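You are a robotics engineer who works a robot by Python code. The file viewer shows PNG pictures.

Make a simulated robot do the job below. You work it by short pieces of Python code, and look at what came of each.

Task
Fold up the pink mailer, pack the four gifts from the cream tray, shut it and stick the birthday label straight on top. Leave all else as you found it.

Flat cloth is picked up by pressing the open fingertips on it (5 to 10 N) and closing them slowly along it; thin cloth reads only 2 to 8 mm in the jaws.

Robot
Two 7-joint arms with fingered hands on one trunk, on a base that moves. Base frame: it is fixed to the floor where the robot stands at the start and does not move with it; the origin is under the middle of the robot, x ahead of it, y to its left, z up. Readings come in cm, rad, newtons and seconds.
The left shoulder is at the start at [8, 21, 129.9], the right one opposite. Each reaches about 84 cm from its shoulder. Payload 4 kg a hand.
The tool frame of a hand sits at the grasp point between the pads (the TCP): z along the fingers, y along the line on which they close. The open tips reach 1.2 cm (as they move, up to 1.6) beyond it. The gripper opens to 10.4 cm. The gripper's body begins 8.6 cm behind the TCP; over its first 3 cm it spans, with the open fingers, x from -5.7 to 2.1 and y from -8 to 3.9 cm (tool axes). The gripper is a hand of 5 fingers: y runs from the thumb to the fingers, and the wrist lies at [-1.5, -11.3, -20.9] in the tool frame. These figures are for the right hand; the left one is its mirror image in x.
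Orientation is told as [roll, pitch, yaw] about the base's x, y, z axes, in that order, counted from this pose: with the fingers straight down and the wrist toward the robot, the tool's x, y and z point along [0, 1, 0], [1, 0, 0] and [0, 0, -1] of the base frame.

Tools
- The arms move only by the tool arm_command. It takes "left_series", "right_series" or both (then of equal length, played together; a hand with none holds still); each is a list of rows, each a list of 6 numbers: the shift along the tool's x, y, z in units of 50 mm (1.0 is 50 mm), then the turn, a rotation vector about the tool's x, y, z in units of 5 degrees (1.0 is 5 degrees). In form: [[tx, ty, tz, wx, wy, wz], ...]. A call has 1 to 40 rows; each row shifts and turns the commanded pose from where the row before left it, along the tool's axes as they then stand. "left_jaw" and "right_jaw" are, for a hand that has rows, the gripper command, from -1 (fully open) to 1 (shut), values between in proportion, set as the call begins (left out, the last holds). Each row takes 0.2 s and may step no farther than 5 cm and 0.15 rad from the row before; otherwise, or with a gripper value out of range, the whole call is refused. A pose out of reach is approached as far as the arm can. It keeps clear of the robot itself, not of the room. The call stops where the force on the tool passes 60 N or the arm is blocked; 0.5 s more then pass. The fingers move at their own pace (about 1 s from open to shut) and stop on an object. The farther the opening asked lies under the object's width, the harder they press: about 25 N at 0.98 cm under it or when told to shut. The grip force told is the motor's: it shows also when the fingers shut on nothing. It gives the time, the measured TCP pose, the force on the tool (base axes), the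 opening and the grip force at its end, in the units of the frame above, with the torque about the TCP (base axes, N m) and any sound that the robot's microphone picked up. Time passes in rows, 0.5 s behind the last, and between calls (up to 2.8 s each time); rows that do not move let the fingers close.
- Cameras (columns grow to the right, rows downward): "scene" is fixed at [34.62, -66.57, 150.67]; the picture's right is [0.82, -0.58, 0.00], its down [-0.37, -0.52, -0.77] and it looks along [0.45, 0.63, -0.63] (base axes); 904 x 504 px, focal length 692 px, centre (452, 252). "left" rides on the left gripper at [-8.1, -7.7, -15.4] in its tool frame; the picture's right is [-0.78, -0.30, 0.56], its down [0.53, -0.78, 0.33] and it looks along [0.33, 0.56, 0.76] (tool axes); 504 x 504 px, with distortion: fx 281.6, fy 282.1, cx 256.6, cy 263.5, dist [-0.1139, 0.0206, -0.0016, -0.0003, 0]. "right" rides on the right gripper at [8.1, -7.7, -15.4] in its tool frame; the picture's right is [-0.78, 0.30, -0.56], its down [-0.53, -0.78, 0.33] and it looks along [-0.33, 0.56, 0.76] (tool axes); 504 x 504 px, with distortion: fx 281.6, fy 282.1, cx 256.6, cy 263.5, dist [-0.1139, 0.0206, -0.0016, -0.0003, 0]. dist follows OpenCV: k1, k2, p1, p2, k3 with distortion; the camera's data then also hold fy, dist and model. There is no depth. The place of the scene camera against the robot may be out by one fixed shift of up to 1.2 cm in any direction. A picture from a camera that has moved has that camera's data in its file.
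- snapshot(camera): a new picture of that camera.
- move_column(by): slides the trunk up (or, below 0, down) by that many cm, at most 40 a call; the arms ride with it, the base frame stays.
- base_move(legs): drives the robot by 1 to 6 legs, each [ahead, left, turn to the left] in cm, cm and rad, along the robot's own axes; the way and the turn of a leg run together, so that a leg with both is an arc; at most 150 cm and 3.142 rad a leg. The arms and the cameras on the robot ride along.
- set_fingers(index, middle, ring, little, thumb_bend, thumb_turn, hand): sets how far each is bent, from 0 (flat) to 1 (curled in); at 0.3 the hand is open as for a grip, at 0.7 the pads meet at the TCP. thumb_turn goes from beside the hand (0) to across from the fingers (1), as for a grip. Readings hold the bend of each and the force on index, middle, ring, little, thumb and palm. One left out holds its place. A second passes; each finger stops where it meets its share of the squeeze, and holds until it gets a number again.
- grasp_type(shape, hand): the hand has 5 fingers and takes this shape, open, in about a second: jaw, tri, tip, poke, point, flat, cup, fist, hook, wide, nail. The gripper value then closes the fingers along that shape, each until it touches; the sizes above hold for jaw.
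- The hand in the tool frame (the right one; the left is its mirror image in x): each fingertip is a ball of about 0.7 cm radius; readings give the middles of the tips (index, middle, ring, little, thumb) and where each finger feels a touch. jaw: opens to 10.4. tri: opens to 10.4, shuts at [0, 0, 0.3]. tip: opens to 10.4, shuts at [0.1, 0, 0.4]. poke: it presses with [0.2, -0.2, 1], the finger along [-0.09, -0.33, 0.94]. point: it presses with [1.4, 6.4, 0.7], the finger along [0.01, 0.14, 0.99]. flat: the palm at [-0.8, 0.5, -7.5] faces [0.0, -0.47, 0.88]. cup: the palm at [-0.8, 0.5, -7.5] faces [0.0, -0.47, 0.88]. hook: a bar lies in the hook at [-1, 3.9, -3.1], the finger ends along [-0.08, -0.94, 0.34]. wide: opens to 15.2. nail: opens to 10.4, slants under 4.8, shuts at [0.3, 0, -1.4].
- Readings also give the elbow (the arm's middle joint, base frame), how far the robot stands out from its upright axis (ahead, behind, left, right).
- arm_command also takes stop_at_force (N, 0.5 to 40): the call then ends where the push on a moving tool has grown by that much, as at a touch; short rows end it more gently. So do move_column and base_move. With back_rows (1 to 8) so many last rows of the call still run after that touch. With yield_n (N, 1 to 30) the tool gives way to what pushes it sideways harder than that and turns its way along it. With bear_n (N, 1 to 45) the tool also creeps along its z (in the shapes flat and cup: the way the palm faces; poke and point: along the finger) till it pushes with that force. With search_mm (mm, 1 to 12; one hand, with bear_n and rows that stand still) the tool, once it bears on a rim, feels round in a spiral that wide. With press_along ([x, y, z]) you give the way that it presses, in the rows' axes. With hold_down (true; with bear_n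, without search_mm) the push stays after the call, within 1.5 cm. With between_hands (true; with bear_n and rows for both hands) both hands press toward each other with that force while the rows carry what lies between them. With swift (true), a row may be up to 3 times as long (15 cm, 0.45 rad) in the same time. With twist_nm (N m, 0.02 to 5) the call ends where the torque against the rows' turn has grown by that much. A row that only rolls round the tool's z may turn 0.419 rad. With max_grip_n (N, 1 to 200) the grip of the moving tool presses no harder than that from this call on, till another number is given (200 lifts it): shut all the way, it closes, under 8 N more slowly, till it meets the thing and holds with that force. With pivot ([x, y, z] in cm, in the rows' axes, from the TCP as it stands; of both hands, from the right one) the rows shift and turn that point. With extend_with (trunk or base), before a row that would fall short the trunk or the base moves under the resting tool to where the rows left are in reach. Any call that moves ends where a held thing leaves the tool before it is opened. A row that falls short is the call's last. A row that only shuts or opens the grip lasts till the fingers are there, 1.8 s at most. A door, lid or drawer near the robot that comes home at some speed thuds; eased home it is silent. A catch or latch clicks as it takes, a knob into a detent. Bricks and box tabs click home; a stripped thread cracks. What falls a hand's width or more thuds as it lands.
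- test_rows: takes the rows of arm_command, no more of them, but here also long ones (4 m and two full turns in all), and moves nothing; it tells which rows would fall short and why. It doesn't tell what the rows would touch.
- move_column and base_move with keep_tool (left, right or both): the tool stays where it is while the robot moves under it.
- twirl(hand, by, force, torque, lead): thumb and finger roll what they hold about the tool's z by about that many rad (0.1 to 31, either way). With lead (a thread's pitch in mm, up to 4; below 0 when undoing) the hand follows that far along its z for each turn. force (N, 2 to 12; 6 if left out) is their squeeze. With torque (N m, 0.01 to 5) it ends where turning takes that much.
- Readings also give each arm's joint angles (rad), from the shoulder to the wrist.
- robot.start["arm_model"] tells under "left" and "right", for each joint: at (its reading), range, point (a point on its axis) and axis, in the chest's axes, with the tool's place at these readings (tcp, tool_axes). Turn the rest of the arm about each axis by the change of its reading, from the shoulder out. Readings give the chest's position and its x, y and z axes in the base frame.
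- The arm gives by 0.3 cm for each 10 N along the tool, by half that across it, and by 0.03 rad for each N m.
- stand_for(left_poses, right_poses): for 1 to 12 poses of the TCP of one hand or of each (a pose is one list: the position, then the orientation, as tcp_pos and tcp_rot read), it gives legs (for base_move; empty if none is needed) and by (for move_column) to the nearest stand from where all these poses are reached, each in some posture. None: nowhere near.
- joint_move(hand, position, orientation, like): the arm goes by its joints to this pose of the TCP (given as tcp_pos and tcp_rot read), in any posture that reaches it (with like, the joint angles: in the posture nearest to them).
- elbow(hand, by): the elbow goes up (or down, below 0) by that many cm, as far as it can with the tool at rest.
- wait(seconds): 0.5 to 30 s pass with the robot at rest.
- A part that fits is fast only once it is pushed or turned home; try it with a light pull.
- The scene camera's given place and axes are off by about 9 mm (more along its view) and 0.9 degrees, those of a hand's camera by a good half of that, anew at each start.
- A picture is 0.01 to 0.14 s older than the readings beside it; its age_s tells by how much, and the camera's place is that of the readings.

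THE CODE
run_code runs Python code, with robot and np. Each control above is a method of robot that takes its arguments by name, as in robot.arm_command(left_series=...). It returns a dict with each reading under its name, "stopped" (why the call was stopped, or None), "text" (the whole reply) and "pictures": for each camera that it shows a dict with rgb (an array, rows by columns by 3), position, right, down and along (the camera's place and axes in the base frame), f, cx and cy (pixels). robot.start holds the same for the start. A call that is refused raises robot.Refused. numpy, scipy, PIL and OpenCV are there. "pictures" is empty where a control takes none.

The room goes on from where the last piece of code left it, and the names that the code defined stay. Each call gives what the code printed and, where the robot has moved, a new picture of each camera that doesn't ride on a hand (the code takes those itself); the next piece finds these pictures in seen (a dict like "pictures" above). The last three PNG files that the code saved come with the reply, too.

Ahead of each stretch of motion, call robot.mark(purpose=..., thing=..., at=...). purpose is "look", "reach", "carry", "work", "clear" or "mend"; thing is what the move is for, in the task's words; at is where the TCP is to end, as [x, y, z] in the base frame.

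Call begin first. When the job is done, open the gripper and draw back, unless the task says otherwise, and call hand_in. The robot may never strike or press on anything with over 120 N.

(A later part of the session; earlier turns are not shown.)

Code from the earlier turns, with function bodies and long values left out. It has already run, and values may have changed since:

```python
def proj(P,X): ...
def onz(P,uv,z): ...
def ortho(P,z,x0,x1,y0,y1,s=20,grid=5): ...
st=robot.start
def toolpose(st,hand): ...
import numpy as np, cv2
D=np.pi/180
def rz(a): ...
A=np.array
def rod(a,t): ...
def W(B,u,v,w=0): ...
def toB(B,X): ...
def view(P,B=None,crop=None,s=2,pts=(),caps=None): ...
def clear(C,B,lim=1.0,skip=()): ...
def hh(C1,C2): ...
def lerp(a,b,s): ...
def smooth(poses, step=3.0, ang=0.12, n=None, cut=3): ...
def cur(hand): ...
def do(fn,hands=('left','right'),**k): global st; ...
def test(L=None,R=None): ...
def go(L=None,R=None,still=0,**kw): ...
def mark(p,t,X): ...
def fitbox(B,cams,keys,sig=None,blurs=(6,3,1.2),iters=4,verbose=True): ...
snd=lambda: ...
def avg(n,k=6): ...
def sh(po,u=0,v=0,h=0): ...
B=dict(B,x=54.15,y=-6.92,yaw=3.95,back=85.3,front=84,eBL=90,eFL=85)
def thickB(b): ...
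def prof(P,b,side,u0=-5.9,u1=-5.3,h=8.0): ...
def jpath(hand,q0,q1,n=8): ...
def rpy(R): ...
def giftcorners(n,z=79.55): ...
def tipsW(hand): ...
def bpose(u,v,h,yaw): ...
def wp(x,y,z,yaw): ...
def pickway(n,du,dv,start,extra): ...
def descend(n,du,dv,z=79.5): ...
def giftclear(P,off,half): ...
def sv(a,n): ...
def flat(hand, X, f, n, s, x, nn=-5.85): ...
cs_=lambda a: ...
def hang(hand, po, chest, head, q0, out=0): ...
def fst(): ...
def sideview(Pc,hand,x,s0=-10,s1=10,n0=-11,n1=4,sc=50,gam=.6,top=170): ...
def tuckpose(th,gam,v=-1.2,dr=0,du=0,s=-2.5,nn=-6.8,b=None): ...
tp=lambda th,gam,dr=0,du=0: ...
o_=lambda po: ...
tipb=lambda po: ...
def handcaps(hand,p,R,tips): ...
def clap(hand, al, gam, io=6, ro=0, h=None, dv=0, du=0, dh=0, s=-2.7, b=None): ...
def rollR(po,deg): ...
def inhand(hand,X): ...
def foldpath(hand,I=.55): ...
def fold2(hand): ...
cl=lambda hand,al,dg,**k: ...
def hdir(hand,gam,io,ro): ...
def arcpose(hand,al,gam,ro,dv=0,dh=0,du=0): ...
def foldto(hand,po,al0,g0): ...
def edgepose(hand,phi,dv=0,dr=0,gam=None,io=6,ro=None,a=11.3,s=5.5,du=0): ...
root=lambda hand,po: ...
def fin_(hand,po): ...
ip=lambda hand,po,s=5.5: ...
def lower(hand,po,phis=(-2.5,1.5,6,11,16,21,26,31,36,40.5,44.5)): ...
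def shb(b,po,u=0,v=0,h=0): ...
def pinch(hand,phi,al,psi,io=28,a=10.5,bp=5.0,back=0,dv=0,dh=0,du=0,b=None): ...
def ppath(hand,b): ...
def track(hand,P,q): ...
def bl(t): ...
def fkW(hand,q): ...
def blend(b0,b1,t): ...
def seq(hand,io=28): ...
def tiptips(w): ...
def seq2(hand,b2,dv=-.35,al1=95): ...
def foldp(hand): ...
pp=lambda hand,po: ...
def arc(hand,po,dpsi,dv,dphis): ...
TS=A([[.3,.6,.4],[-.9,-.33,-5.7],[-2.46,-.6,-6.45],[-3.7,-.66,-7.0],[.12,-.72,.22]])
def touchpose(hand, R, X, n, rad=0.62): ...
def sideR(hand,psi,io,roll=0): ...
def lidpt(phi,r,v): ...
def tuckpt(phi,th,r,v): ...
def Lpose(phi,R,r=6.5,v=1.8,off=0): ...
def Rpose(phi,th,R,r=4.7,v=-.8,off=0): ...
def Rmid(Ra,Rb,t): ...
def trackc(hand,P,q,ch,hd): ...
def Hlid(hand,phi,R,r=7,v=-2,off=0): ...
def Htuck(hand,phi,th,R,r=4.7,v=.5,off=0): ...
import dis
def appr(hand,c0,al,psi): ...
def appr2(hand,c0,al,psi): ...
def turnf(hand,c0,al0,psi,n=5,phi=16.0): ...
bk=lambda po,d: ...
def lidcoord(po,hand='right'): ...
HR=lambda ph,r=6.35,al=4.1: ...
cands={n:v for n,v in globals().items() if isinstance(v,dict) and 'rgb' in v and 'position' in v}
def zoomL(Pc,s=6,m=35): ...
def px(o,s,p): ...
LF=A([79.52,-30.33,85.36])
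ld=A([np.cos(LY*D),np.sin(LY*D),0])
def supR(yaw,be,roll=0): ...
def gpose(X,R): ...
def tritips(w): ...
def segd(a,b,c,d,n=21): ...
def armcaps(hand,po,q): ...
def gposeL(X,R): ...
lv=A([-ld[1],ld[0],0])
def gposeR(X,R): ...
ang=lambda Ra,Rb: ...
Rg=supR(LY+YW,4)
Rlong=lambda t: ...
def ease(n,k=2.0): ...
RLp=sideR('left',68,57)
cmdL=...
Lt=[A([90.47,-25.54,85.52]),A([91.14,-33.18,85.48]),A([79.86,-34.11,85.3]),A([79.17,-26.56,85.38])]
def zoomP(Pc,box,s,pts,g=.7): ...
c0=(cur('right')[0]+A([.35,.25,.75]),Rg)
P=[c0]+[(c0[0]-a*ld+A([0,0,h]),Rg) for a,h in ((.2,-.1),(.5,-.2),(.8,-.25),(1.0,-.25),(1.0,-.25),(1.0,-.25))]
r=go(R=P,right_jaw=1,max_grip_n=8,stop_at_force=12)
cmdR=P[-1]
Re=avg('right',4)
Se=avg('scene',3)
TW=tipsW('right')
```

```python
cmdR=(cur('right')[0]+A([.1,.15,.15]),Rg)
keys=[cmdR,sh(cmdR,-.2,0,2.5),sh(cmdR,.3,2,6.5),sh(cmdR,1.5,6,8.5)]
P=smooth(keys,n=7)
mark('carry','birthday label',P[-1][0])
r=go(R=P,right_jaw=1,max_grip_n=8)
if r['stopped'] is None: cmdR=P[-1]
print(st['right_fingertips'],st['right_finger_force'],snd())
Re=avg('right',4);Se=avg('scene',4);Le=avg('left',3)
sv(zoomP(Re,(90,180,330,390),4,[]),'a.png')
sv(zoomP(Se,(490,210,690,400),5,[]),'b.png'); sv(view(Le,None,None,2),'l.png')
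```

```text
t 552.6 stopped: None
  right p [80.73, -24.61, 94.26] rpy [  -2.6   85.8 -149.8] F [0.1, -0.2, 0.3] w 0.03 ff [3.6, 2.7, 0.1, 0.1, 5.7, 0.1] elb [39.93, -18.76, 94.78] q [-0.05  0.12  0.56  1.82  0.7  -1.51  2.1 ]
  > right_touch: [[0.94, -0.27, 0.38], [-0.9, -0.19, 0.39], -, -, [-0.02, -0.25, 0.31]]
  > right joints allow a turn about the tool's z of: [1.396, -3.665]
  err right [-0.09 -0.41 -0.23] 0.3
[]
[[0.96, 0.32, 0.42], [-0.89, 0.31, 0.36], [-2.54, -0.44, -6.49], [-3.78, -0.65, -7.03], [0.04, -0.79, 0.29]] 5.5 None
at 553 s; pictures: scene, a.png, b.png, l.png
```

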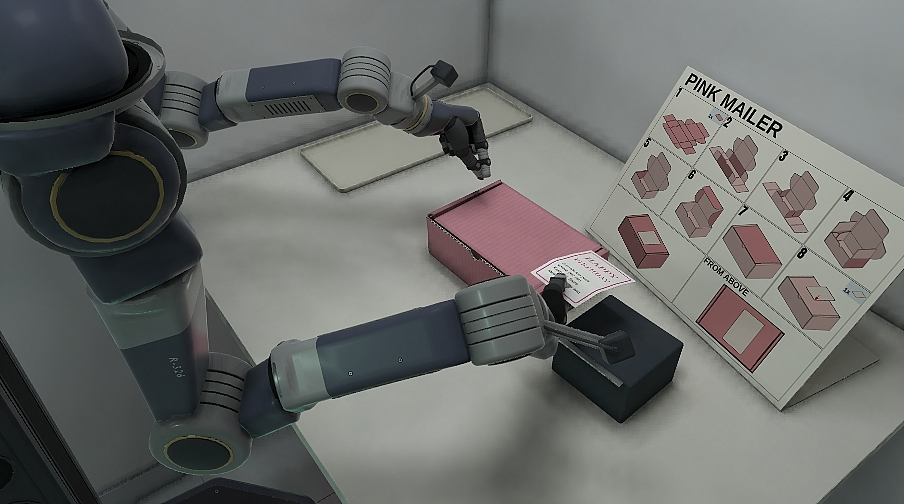

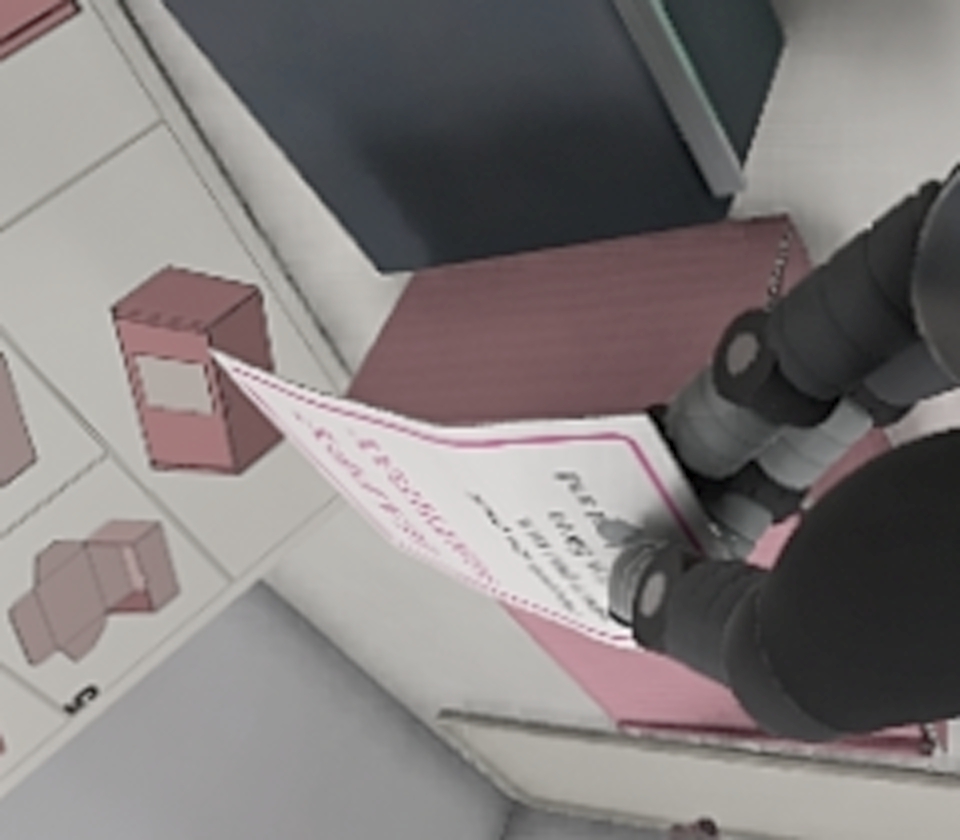

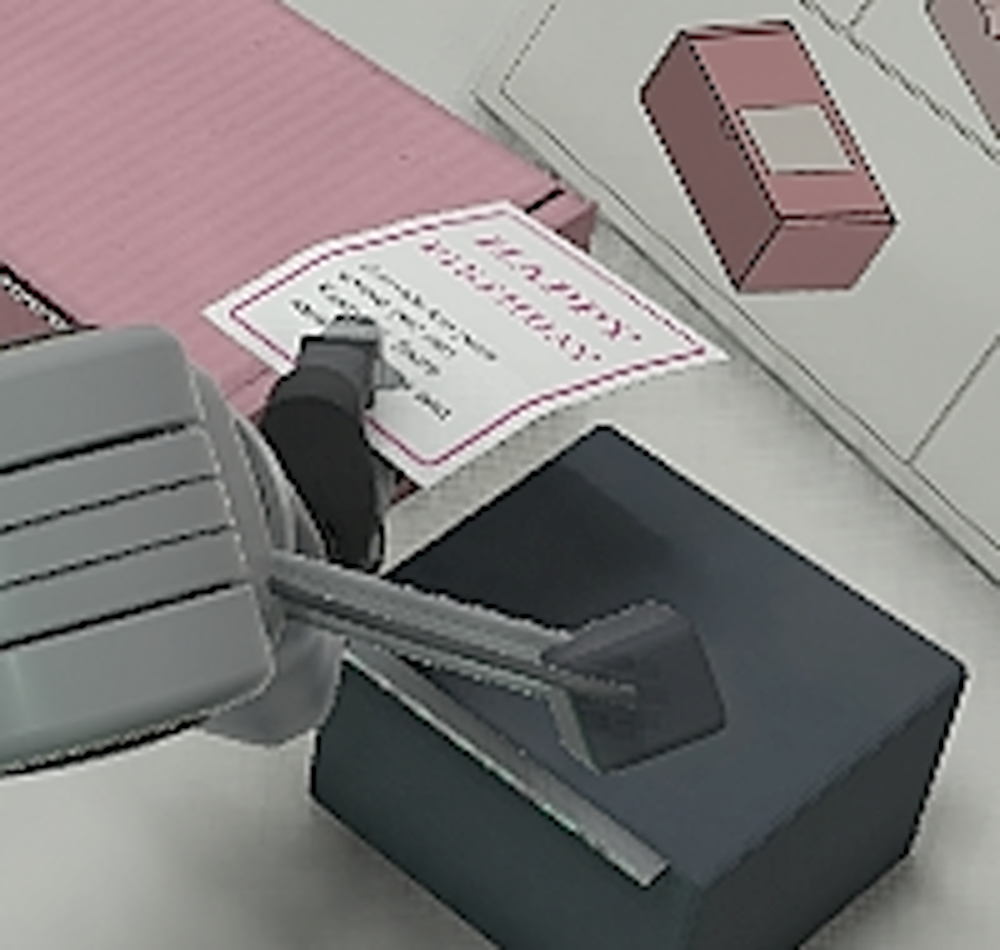

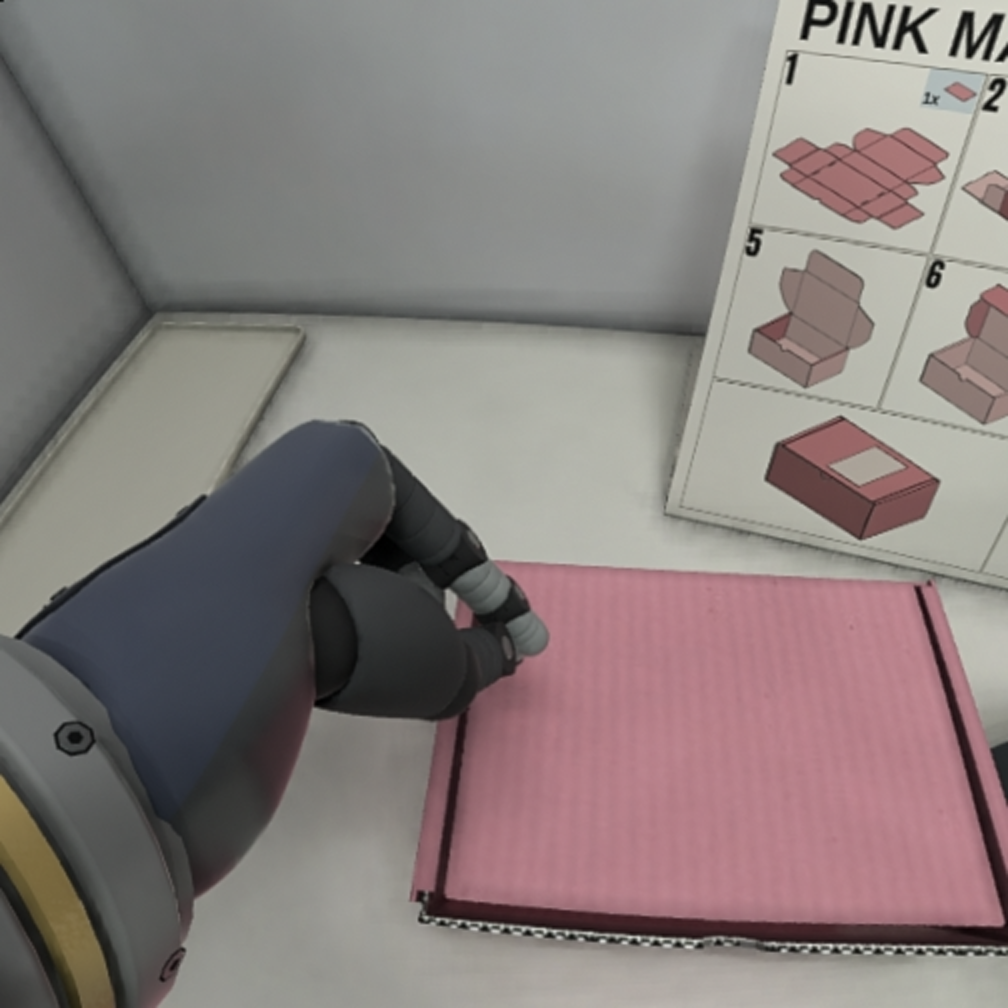

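```python
from scipy.optimize import least_squares
LW,LL=7.63,11.33
def labpts(p):
    # p: near-edge centre xyz, yaw, pitch(down), roll, bend1, bend2 (deg, down)
    R=rz(p[3])@rod(A([0,1.,0]),p[4]*D)@rod(A([1.,0,0]),p[5]*D)
    C=[A(p[:3])]; a=0
    for b_ in (0,p[6],p[7]):
        a+=b_; C.append(C[-1]+R@A([np.cos(a*D),0,-np.sin(a*D)])*LL/3)
    w=R[:,1]*LW/2; o={}
    for n,c in zip(('F','K','M','B'),C): o[n+'L']=c+w; o[n+'R']=c-w; o[n]=c
    return o
def labfit(obs,p0):
    def res(p):
        o=labpts(p); r_=[]
        for Pc,k,uv,w in obs: r_+=list(w*(np.ravel(proj(Pc,o[k]))[:2]-A(uv)))
        return r_+[.05*(p[7]-8)]
    s_=least_squares(res,p0); return s_.x,np.round(s_.fun,1)
rb=lambda uv:(uv[0]-6,uv[1]-1)
obs=[(Re,k,rb(px((90,180),4,p)),w) for k,p,w in (('FR',(643,413),1),('BR',(207,346),1),('BL',(400,545),.7),('KR',(437,426),.3))]+[(Se,k,px((490,210),5,p),w) for k,p,w in (('FL',(203,312),1),('FR',(420,490),1),('BR',(730,356),1),('BL',(505,198),1),('KL',(320,243),.3),('KR',(520,422),.3))]
p,res_=labfit(obs,[80,-24.4,94.5,2,0,0,20,8]); print(np.round(p,2),res_)
o=labpts(p); print({k:np.round(v,2) for k,v in o.items() if len(k)==1})
cR=cur('right'); LT={k:cR[1].T@(v-cR[0]) for k,v in o.items()}; print({k:np.round(v,2) for k,v in LT.items() if len(k)==1})
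b6=fitbox(dict(B),[Le,Se],['x','y','yaw'],blurs=(3,1.5,1.0),verbose=False); print({k:round(float(b6[k]),2) for k in ['x','y','yaw']})
# lid corners by triangulation / on plane
for n,uv in (('BR',(917,584)),('FR',(996,926)),('FL',(447,898))):
    z_=85.95 if n[0]=='B' else 85.35
    X=onz(Le,(uv[0]/2-.5,uv[1]/2-.5),z_); print(n,np.round(X,2),np.round(toB(B,X),2))
```

```text
[ 80.01 -24.41  94.15   1.4   -2.48  -0.6   14.78   8.11] [ 1.  -0.4  0.5  0.2  0.7  0.2  0.4 -0.1  0.1 -0.3  1.3 -1.1  0.5 -0.3  0.9  0.3 -0.2  0.1  1.3 -0.6  0. ]
{'F': array([ 80.01, -24.41,  94.15]), 'K': array([ 83.78, -24.32,  94.31]), 'M': array([ 87.47, -24.24,  93.51]), 'B': array([ 91.01, -24.17,  92.19])}
{'F': array([-0.56,  0.15, -0.49]), 'K': array([ 1.41, -0.25,  2.71]), 'M': array([3.34, 0.32, 5.9 ]), 'B': array([5.2, 1.4, 9. ])}
Traceback (most recent call last):
  File "code365", line 23, in <module>
    b6=fitbox(dict(B),[Le,Se],['x','y','yaw'],blurs=(3,1.5,1.0),verbose=False); print({k:round(float(b6[k]),2) for k in ['x','y','yaw']})
TypeError: armcaps() missing 1 required positional argument: 'q'
at 553 s; pictures: none, as the robot has not moved
```

```python
armcaps2=armcaps
import types
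for n,f in list(globals().items()):
    if isinstance(f,types.FunctionType):
        cos=[f.__code__]+[c for c in f.__code__.co_consts if isinstance(c,types.CodeType)]
        for c in cos:
            if 'armcaps' in c.co_names:
                ins=list(dis.get_instructions(c)); i=[j for j,x in enumerate(ins) if x.argval=='armcaps'][0]
                print(n,[(x.opname[:10],x.argrepr) for x in ins[max(0,i-14):i+12]])
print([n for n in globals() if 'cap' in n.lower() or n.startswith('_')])
```

```text
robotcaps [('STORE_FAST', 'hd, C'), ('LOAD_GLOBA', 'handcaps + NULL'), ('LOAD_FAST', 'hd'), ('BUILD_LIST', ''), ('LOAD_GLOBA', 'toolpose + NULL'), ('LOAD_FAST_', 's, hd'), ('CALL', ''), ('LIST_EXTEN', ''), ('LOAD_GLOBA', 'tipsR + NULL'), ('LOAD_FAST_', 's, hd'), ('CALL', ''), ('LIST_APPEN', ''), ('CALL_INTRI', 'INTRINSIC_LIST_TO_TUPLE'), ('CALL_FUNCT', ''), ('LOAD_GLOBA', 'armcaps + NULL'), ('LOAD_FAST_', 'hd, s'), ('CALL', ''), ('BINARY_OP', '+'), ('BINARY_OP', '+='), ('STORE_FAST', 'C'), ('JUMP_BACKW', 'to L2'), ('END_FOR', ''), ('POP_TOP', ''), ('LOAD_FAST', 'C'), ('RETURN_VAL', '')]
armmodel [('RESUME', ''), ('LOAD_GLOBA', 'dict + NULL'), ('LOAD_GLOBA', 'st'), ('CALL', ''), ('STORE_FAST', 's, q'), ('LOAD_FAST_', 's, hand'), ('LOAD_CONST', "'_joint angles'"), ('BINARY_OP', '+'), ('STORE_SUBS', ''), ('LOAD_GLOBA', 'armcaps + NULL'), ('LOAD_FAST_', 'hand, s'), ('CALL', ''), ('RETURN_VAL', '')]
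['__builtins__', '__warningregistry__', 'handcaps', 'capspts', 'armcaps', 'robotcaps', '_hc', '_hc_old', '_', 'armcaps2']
at 553 s; pictures: none, as the robot has not moved
```

```python
def armcaps(hand,s):
    po=toolpose(s,hand); return armcaps2(hand,(A(po[0]),A(po[1])),A(s[hand+'_joint angles'],float))[2]
b6=fitbox(dict(B),[Le,Se],['x','y','yaw'],blurs=(3,1.5,1.0),verbose=False); print({k:round(float(b6[k]),2) for k in ['x','y','yaw']})
for n,uv in (('BR',(917,584)),('FR',(996,926)),('FL',(447,898)),('Bmid',(520,563))):
    z_=85.95 if n[0]=='B' else 85.35
    X=onz(Le,(uv[0]/2-.5,uv[1]/2-.5),z_); print(n,np.round(X,2),np.round(toB(B,X),2))
S0=cands['Se'] if False else None
sv(zoomP(Se,(420,170,620,300),5,[W(B,6.8,10.4,7.9),W(B,6.8,-10.4,7.9),W(B,-7.55,10.4,7.2),W(B,-7.55,-10.4,7.2)]),'b.png')
sv(ortho(Le,85.6,80,102,-20,8,30),'o.png')
```

```text
{'x': 90.89, 'y': -5.71, 'yaw': 3.53}
BR [ 98.46 -15.95  85.95] [  6.8  -10.67   7.8 ]
FR [ 83.96 -16.39  85.35] [ -7.7  -10.21   7.2 ]
FL [82.7   4.24 85.35] [-7.66 10.47  7.2 ]
Bmid [97.3   3.62 85.95] [6.87 8.93 7.8 ]
at 553 s; pictures: b.png, o.png
```

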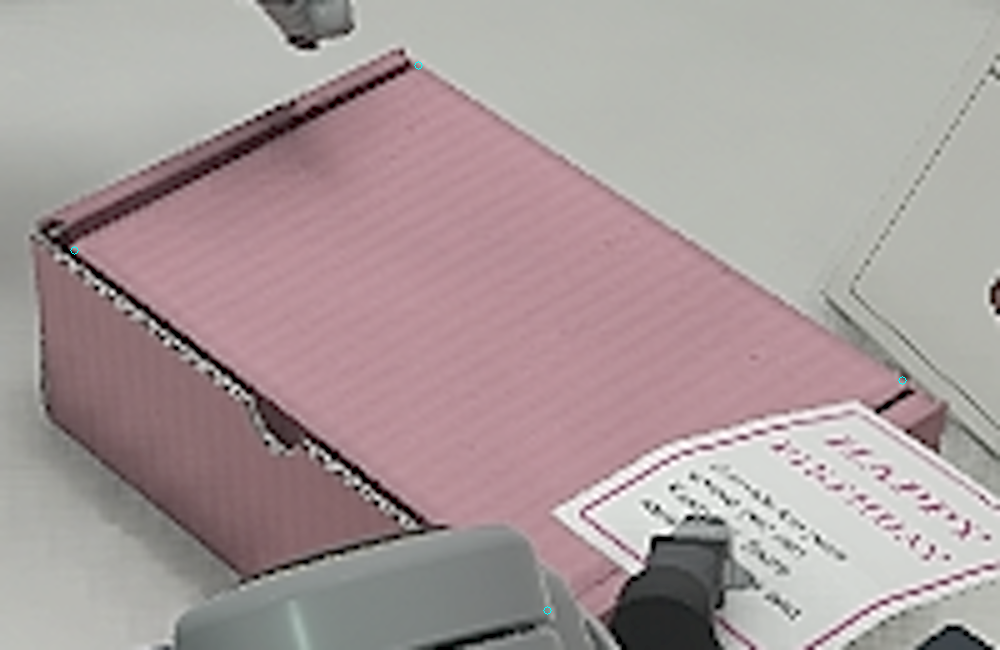

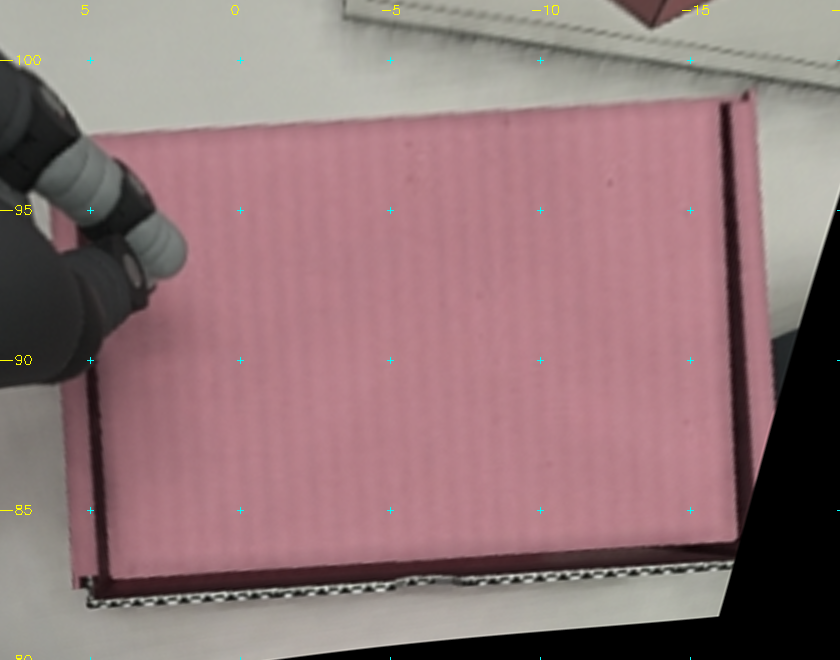

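```python
B.update(x=90.93,y=-5.71,yaw=3.55)
Rlab=rz(p[3])@rod(A([0,1.,0]),p[4]*D)@rod(A([1.,0,0]),p[5]*D)
RHL=Rlab.T@cR[1]   # hand in label frame
def place(u,h,th,v=0,dyaw=0,roll=0):
    R=rz(B['yaw']+dyaw)@rod(A([0,1.,0]),(th-2.5)*D)@rod(A([1.,0,0]),roll*D)@RHL
    return (W(B,u,v,h)-R@LT['F'],R)
Tn=A(st['right_fingertips'])
for u,h,th in ((-5.05,13.2,14),(-5.05,12.3,14),(-5.15,11.1,20),(-5.15,10.8,22)):
    po=place(u,h,th); CR=handcaps('right',*po,Tn)
    print(np.round(toB(B,po[0]),2),[(k,c,round(d,2)) for k,c,d in clear(CR,B,2.0)],hh(handcaps('left',*touchpose('left',RLp,A([3.5,0,7.8]),A([0,0,1.])),TS),CR))
H=place(-5.0,13.3,14)
keys=[cmdR,(W(B,-6.5,-10.5,16.8),Rmid(cmdR[1],H[1],.5)),(H[0]+A([0,-1,1.8]),H[1]),H]
P=smooth(keys,n=9); print([np.round(toB(B,q_[0]),1) for q_ in P])
Qs,E,e=track('right',P,A(st['right_joint angles'])); print(np.round(Qs[-1],2),np.round(E[-1],1),e)
_,_,AR=armcaps2('right',P[-1],Qs[-1]); print(hh(handcaps('left',*cmdL,TS)+armcaps('left',st),handcaps('right',*P[-1],Tn)+AR))
t=test(R=P)
```

```text
[-4.33 -0.22 13.13] [('front', 'mid1', 1.55)] (1.2, 'thumb1', 'thumb3')
[-4.33 -0.22 12.23] [('front', 'mid1', 0.65), ('lid', 'mid1', 1.46), ('tuck', 'mid1', 1.46)] (1.0, 'thumb1', 'thumb3')
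[-4.44 -0.22 10.96] [('front', 'mid1', -0.03), ('lid', 'idx1', 0.82), ('tuck', 'idx1', 0.82)] (1.2, 'thumb1', 'thumb3')
[-4.44 -0.22 10.63] [('front', 'mid2', -0.16), ('lid', 'idx1', 0.62), ('tuck', 'idx1', 0.62)] (1.3, 'thumb1', 'thumb3')
[array([-11.2, -17.8,  16.3]), array([-10.5, -16.7,  16.4]), array([ -9.1, -14.5,  16.5]), array([ -7.7, -12.3,  16.7]), array([-6.5, -9.9, 16.6]), array([-5.8, -7.4, 16.2]), array([-5.2, -4.9, 15.7]), array([-4.6, -2.4, 15. ]), array([-4.4, -0.8, 13.9]), array([-4.3, -0.2, 13.2])]
[-0.54  0.32  0.56  1.64  0.29 -1.44  2.59] [ 45.5 -14.6  96.2] 0.01554296597153205
(6.3, 'thumb2', 'mid3')
TEST: every row is in reach
right fingertips at the last pose, as now bent (base frame): [[87.3, -6.9, 90.6], [86.3, -5.4, 90.9], [80.3, -8.0, 93.7], [79.2, -7.4, 94.1], [87.1, -6.2, 91.8]]
at 553 s; pictures: scene
```

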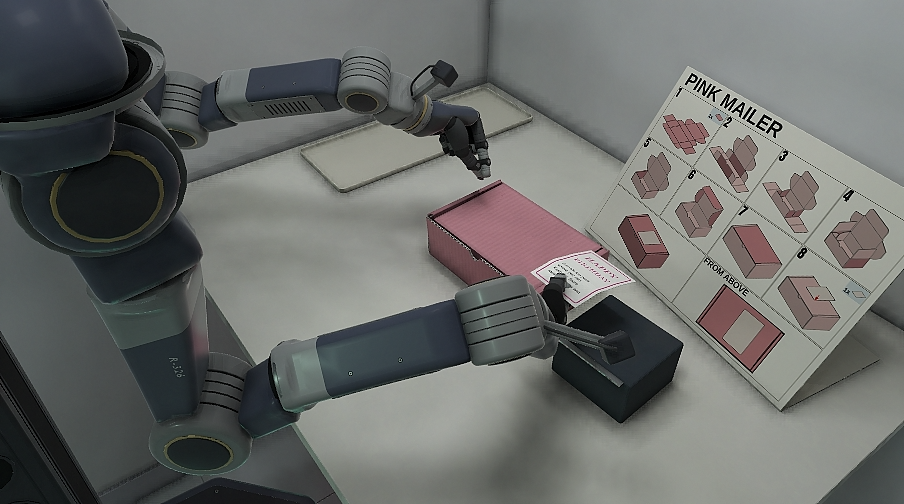

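```python
H=place(-5.0,13.6,14); H=sh(H,.05,.3,.1)
keys=[cmdR,(W(B,-6.5,-10.5,16.8),Rmid(cmdR[1],H[1],.5)),(H[0]+A([0,-1,1.6]),H[1]),H]
P=smooth(keys,n=10)
mark('carry','birthday label',P[-1][0])
r=go(R=P,right_jaw=1,max_grip_n=8)
if r['stopped'] is None: cmdR=P[-1]
print(st['right_fingertips'],st['right_finger_force'],snd())
Re=avg('right',4);Se=avg('scene',4);Le=avg('left',4)
sv(zoomP(Re,(60,160,330,400),4,[]),'a.png')
sv(zoomP(Se,(430,170,620,320),5,[]),'b.png'); sv(zoomP(Le,(200,260,504,504),3,[],1),'l.png')
```

```text
t 555.1 stopped: None
  right p [86.63, -6.04, 91.6] rpy [ -26.9   72.4 -172. ] F [0.6, 0.7, 0.7] w 0.03 ff [3.5, 3.0, 0.0, 0.0, 6.0, 0.0] elb [45.16, -16.88, 96.17] q [-0.4   0.33  0.3   1.61  0.33 -1.42  2.67]
  > right_touch: [[0.91, -0.18, 0.48], [-0.88, -0.25, 0.3], -, -, [-0.07, -0.22, 0.29]]
  > right joints allow a turn about the tool's z of: [2.269, -1.92]
  err right [-0.07 -0.15 -0.18] 0.3
[]
[[0.96, 0.32, 0.42], [-0.89, 0.39, 0.4], [-2.54, -0.44, -6.49], [-3.64, -0.57, -6.99], [-0.01, -0.88, 0.19]] 5.6 None
at 555 s; pictures: scene, a.png, b.png, l.png
```

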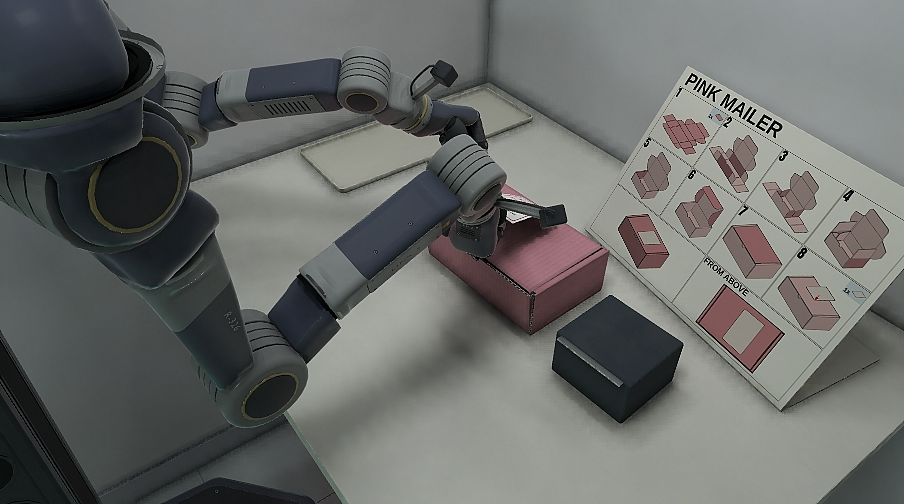

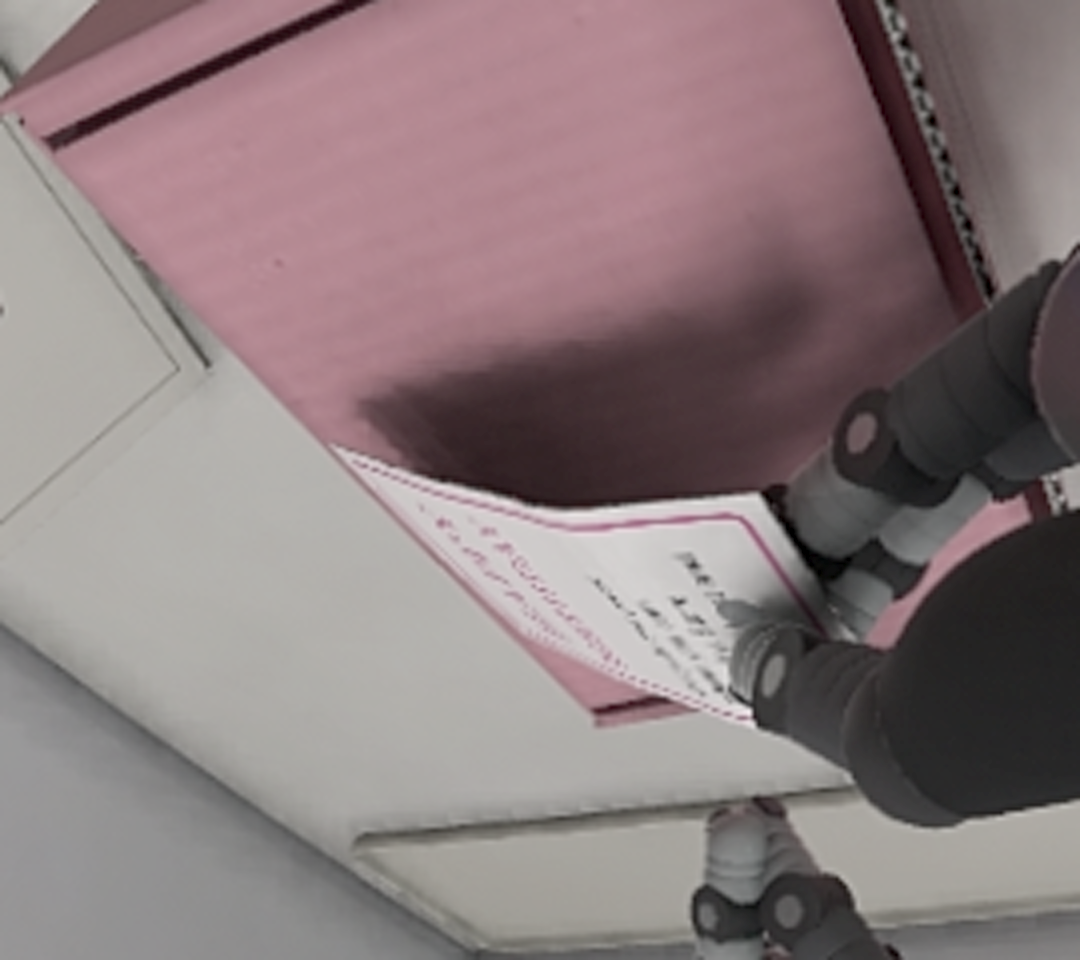

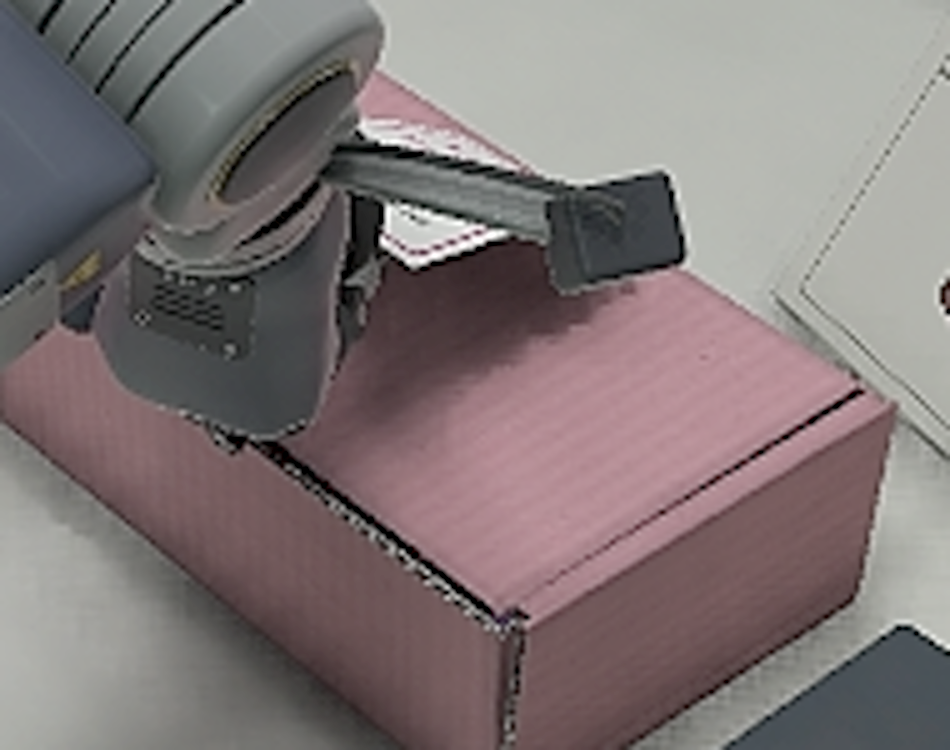

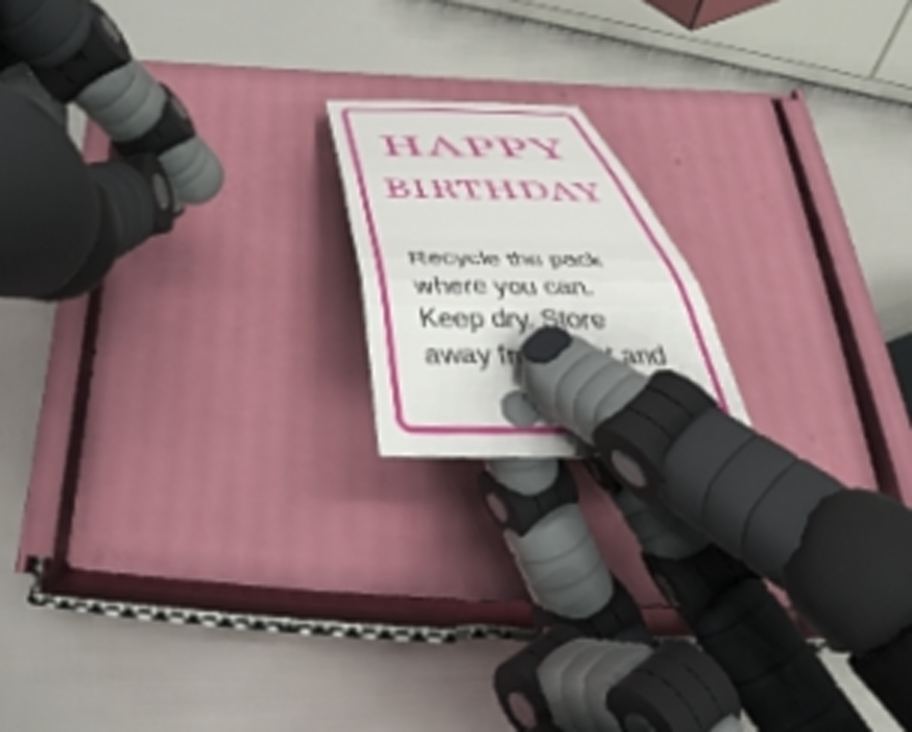

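```python
obs=[(Re,k,rb(px((60,160),4,p_)),w) for k,p_,w in (('FR',(757,491),1),('BR',(329,441),1),('BL',(527,641),.7),('KR',(560,508),.3))]+[(Le,k,px((200,260),3,p_),w) for k,p_,w in (('FL',(379,456),1),('BR',(577,106),1),('BL',(327,100),1),('KR',(689,268),.4))]+[(Se,'FR',px((430,170),5,(413,270)),1)]
p2,res_=labfit(obs,[*W(B,-5,0,13.5),3.5,12,0,14,8]); print(np.round(p2,2),res_)
o=labpts(p2); print({k:np.round(toB(B,v),2) for k,v in o.items()})
# left camera alone, for the heading against the lid's back edge
z_=o['B'][2]
a_=onz(Le,px((200,260),3,(327,100)),z_); b_=onz(Le,px((200,260),3,(577,106)),z_); print(np.round(toB(B,a_),2),np.round(toB(B,b_),2),np.degrees(np.arctan2(b_[0]-a_[0],a_[1]-b_[1])))
a_=onz(Le,px((200,260),3,(180,63)),85.95); b_=onz(Le,px((200,260),3,(772,95)),85.95); print(np.round(toB(B,a_),2),np.round(toB(B,b_),2),np.degrees(np.arctan2(b_[0]-a_[0],a_[1]-b_[1])))
sv(zoomP(Le,(200,260,504,504),3,list(o.values()),1),'l.png')
```

```text
[85.95 -5.83 91.68  5.82 11.52  0.38 16.46  2.65] [-0.5 -0.2  0.6  0.8  1.3 -0.6 -0.2  0.  -0.3 -0.8  0.6 -0.4 -0.  -0.1  1.   1.8 -0.2  0.4 -0.3]
{'FL': array([-5.12,  4.  , 13.55]), 'FR': array([-4.83, -3.63, 13.5 ]), 'F': array([-4.98,  0.19, 13.53]), 'KL': array([-1.42,  4.14, 12.8 ]), 'KR': array([-1.13, -3.48, 12.75]), 'K': array([-1.28,  0.33, 12.77]), 'ML': array([ 1.91,  4.28, 11.03]), 'MR': array([ 2.2 , -3.34, 10.98]), 'M': array([ 2.05,  0.47, 11.  ]), 'BL': array([5.15, 4.42, 9.1 ]), 'BR': array([ 5.45, -3.2 ,  9.05]), 'B': array([5.3 , 0.61, 9.08])}
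[5.16 4.42 9.08] [ 5.39 -3.13  9.08] 5.320159553162378
[6.94 9.02 7.8 ] [  6.86 -10.42   7.8 ] 3.3131553636873914
at 555 s; pictures: l.png
```

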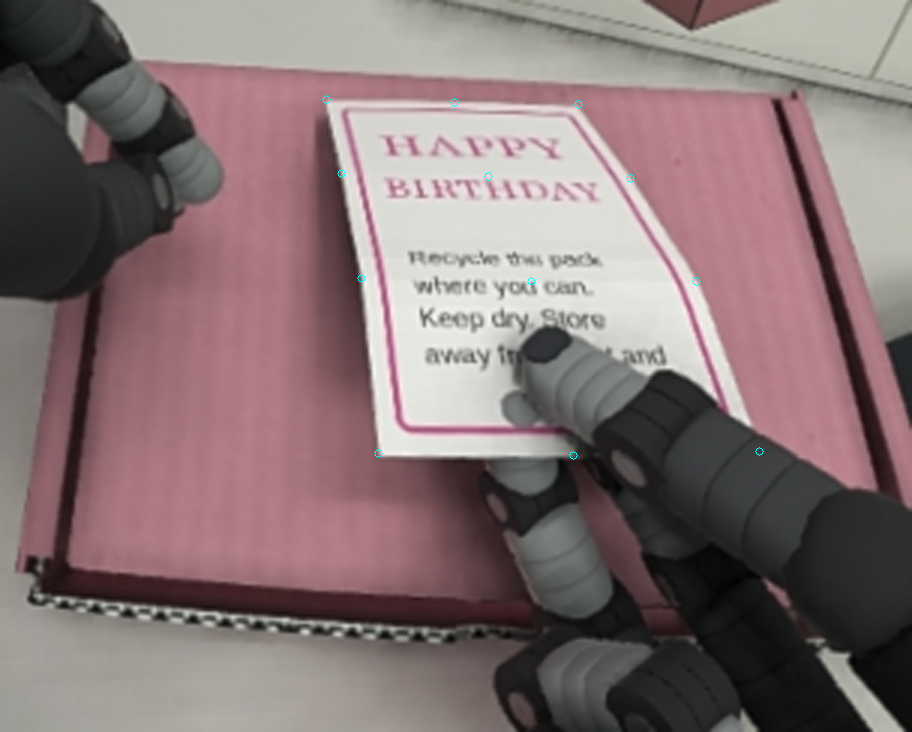

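```python
cR=cur('right'); off=cmdR[0]-cR[0]
Rlab=rz(5.6)@rod(A([0,1.,0]),p2[4]*D)@rod(A([1.,0,0]),p2[5]*D)
RHL=Rlab.T@cmdR[1]; LT['F']=cmdR[1].T@(o['F']-cR[0])
def place2(u,h,th,v=0):
    R=rz(3.45)@rod(A([0,1.,0]),(th-2.5)*D)@RHL
    return (W(B,u,v,h)-R@LT['F']+off*A([1,.5,0]),R)
PR=[cmdR,lerp(cmdR,place2(-5.05,13.2,14),.5),place2(-5.05,13.2,14),place2(-5.05,12.9,14),place2(-5.05,12.55,14),place2(-5.08,12.25,14.5),place2(-5.1,12.0,16),place2(-5.13,11.85,18),place2(-5.15,11.75,19.5)]
Tl_=A(st['left_fingertips']); print(Tl_)
def Lp(u,v,h,R=None):
    R=RLp if R is None else R
    c=[R@Tl_[i] for i in (0,4)]; k=int(np.argmin([x[2] for x in c]))
    return (W(B,u,v,h+.65)-c[k],R)
print([np.round(RLp@Tl_[i],2) for i in (0,4)])
LP0=Lp(3.9,0,10.2)
PL=smooth([cmdL,Lp(3.2,4,12.5),Lp(3.9,.5,11.5),LP0],n=8)
CR=handcaps('right',*PR[-1],Tn)
print(len(PL),len(PR),min(hh(handcaps('left',*a,TS),handcaps('right',*b,Tn)) for a,b in zip(PL,PR)),hh(handcaps('left',*Lp(3.9,0,7.8),TS),CR),[(k,c,round(d,2)) for k,c,d in clear(CR,B,1.5)])
for c in handcaps('left',*Lp(3.9,0,7.8),TS):
    if c[0].startswith('thumb'): print(c[0],np.round(toB(B,c[1]),1),np.round(toB(B,c[2]),1),c[3])
t=test(L=PL,R=PR)
```

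```text
[[-0.26 -0.25  0.15]
 [ 0.89 -0.2  -5.87]
 [ 2.52 -0.55 -6.48]
 [ 3.7  -0.49 -7.05]
 [ 0.71 -0.09  0.14]]
[array([-0.1 , -0.38,  0.02]), array([-0.31,  0.43, -0.5 ])]
9 9 (3.0, 'thumb1', 'thumb2') (2.2, 'thumb1', 'thumb3') [('front', 'mid1', 0.51), ('lid', 'mid1', 1.38), ('tuck', 'mid1', 1.38)]
thumb1 [ 0.2  3.2 16.9] [ 0.4  0.5 12.9] 1.35
thumb2 [ 0.4  0.5 12.9] [ 2.1 -0.7 10.1] 1.0
thumb3 [ 2.1 -0.7 10.1] [ 3.6 -0.9  8.8] 0.78
TEST: every row is in reach
left fingertips at the last pose, as now bent (base frame): [[94.9, -6.2, 89.5], [93.1, -2.2, 93.8], [92.1, -0.8, 93.5], [91.5, 0.4, 93.3], [94.7, -5.3, 89.0]]
right fingertips at the last pose, as now bent (base frame): [[87.1, -6.9, 88.9], [86.1, -5.4, 89.2], [80.4, -7.7, 92.7], [79.4, -7.0, 93.2], [86.9, -6.2, 90.2]]
at 555 s; pictures: scene
```

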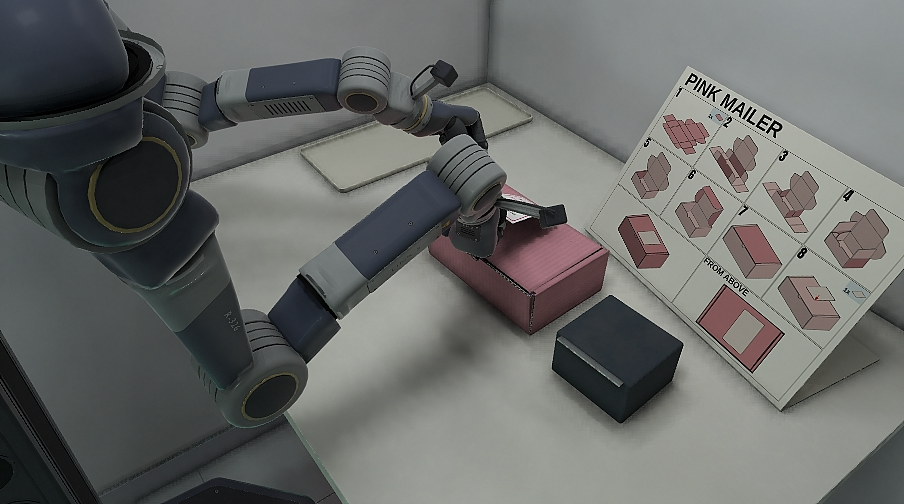

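```python
mark('carry','birthday label',PR[-1][0])
r=go(L=PL,R=PR,max_grip_n=8)
if r['stopped'] is None: cmdR=PR[-1]; cmdL=PL[-1]
print(st['right_fingertips'],st['right_finger_force'],snd())
Re=avg('right',4);Se=avg('scene',2);Le=avg('left',4)
sv(zoomP(Re,(60,160,330,400),4,[]),'a.png')
sv(zoomP(Le,(120,220,440,504),3,[],1),'l.png'); sv(ortho(Le,85.95,80,102,-20,8,36),'o.png')
```

```text
t 557.2 stopped: None
  left p [94.81, -5.64, 89.44] rpy [-33.4   0.2  26. ] F [0.0, -0.1, 0.0] w 0.0 ff [0.0, 0.0, 0.0, 0.1, 0.0, 0.0] elb [61.21, 24.68, 103.39] q [ 0.12  0.8  -1.09  1.17  0.07 -1.    1.72]
  right p [86.41, -6.41, 89.45] rpy [ -26.6   66.6 -173.7] F [-0.2, -0.8, 0.4] w 0.03 ff [3.5, 2.8, 0.0, 0.0, 6.0, 0.0] elb [45.85, -16.71, 95.8] q [-0.4   0.36  0.3   1.55  0.3  -1.46  2.73]
  > right_touch: [[0.88, -0.18, 0.39], [-1.0, -0.27, 0.31], -, -, [-0.08, -0.29, 0.22]]
  > left joints allow a turn about the tool's z of: [2.269, -1.571]
  > right joints allow a turn about the tool's z of: [2.094, -2.094]
  err left [-0.32  0.26 -0.06] 0.6
  err right [-0.11 -0.22 -0.31] 0.2
[]
[[0.96, 0.32, 0.42], [-0.84, 0.46, 0.33], [-2.54, -0.44, -6.49], [-3.64, -0.57, -6.99], [-0.01, -0.88, 0.19]] 5.3 None
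at 559 s; pictures: scene, a.png, l.png, o.png
```

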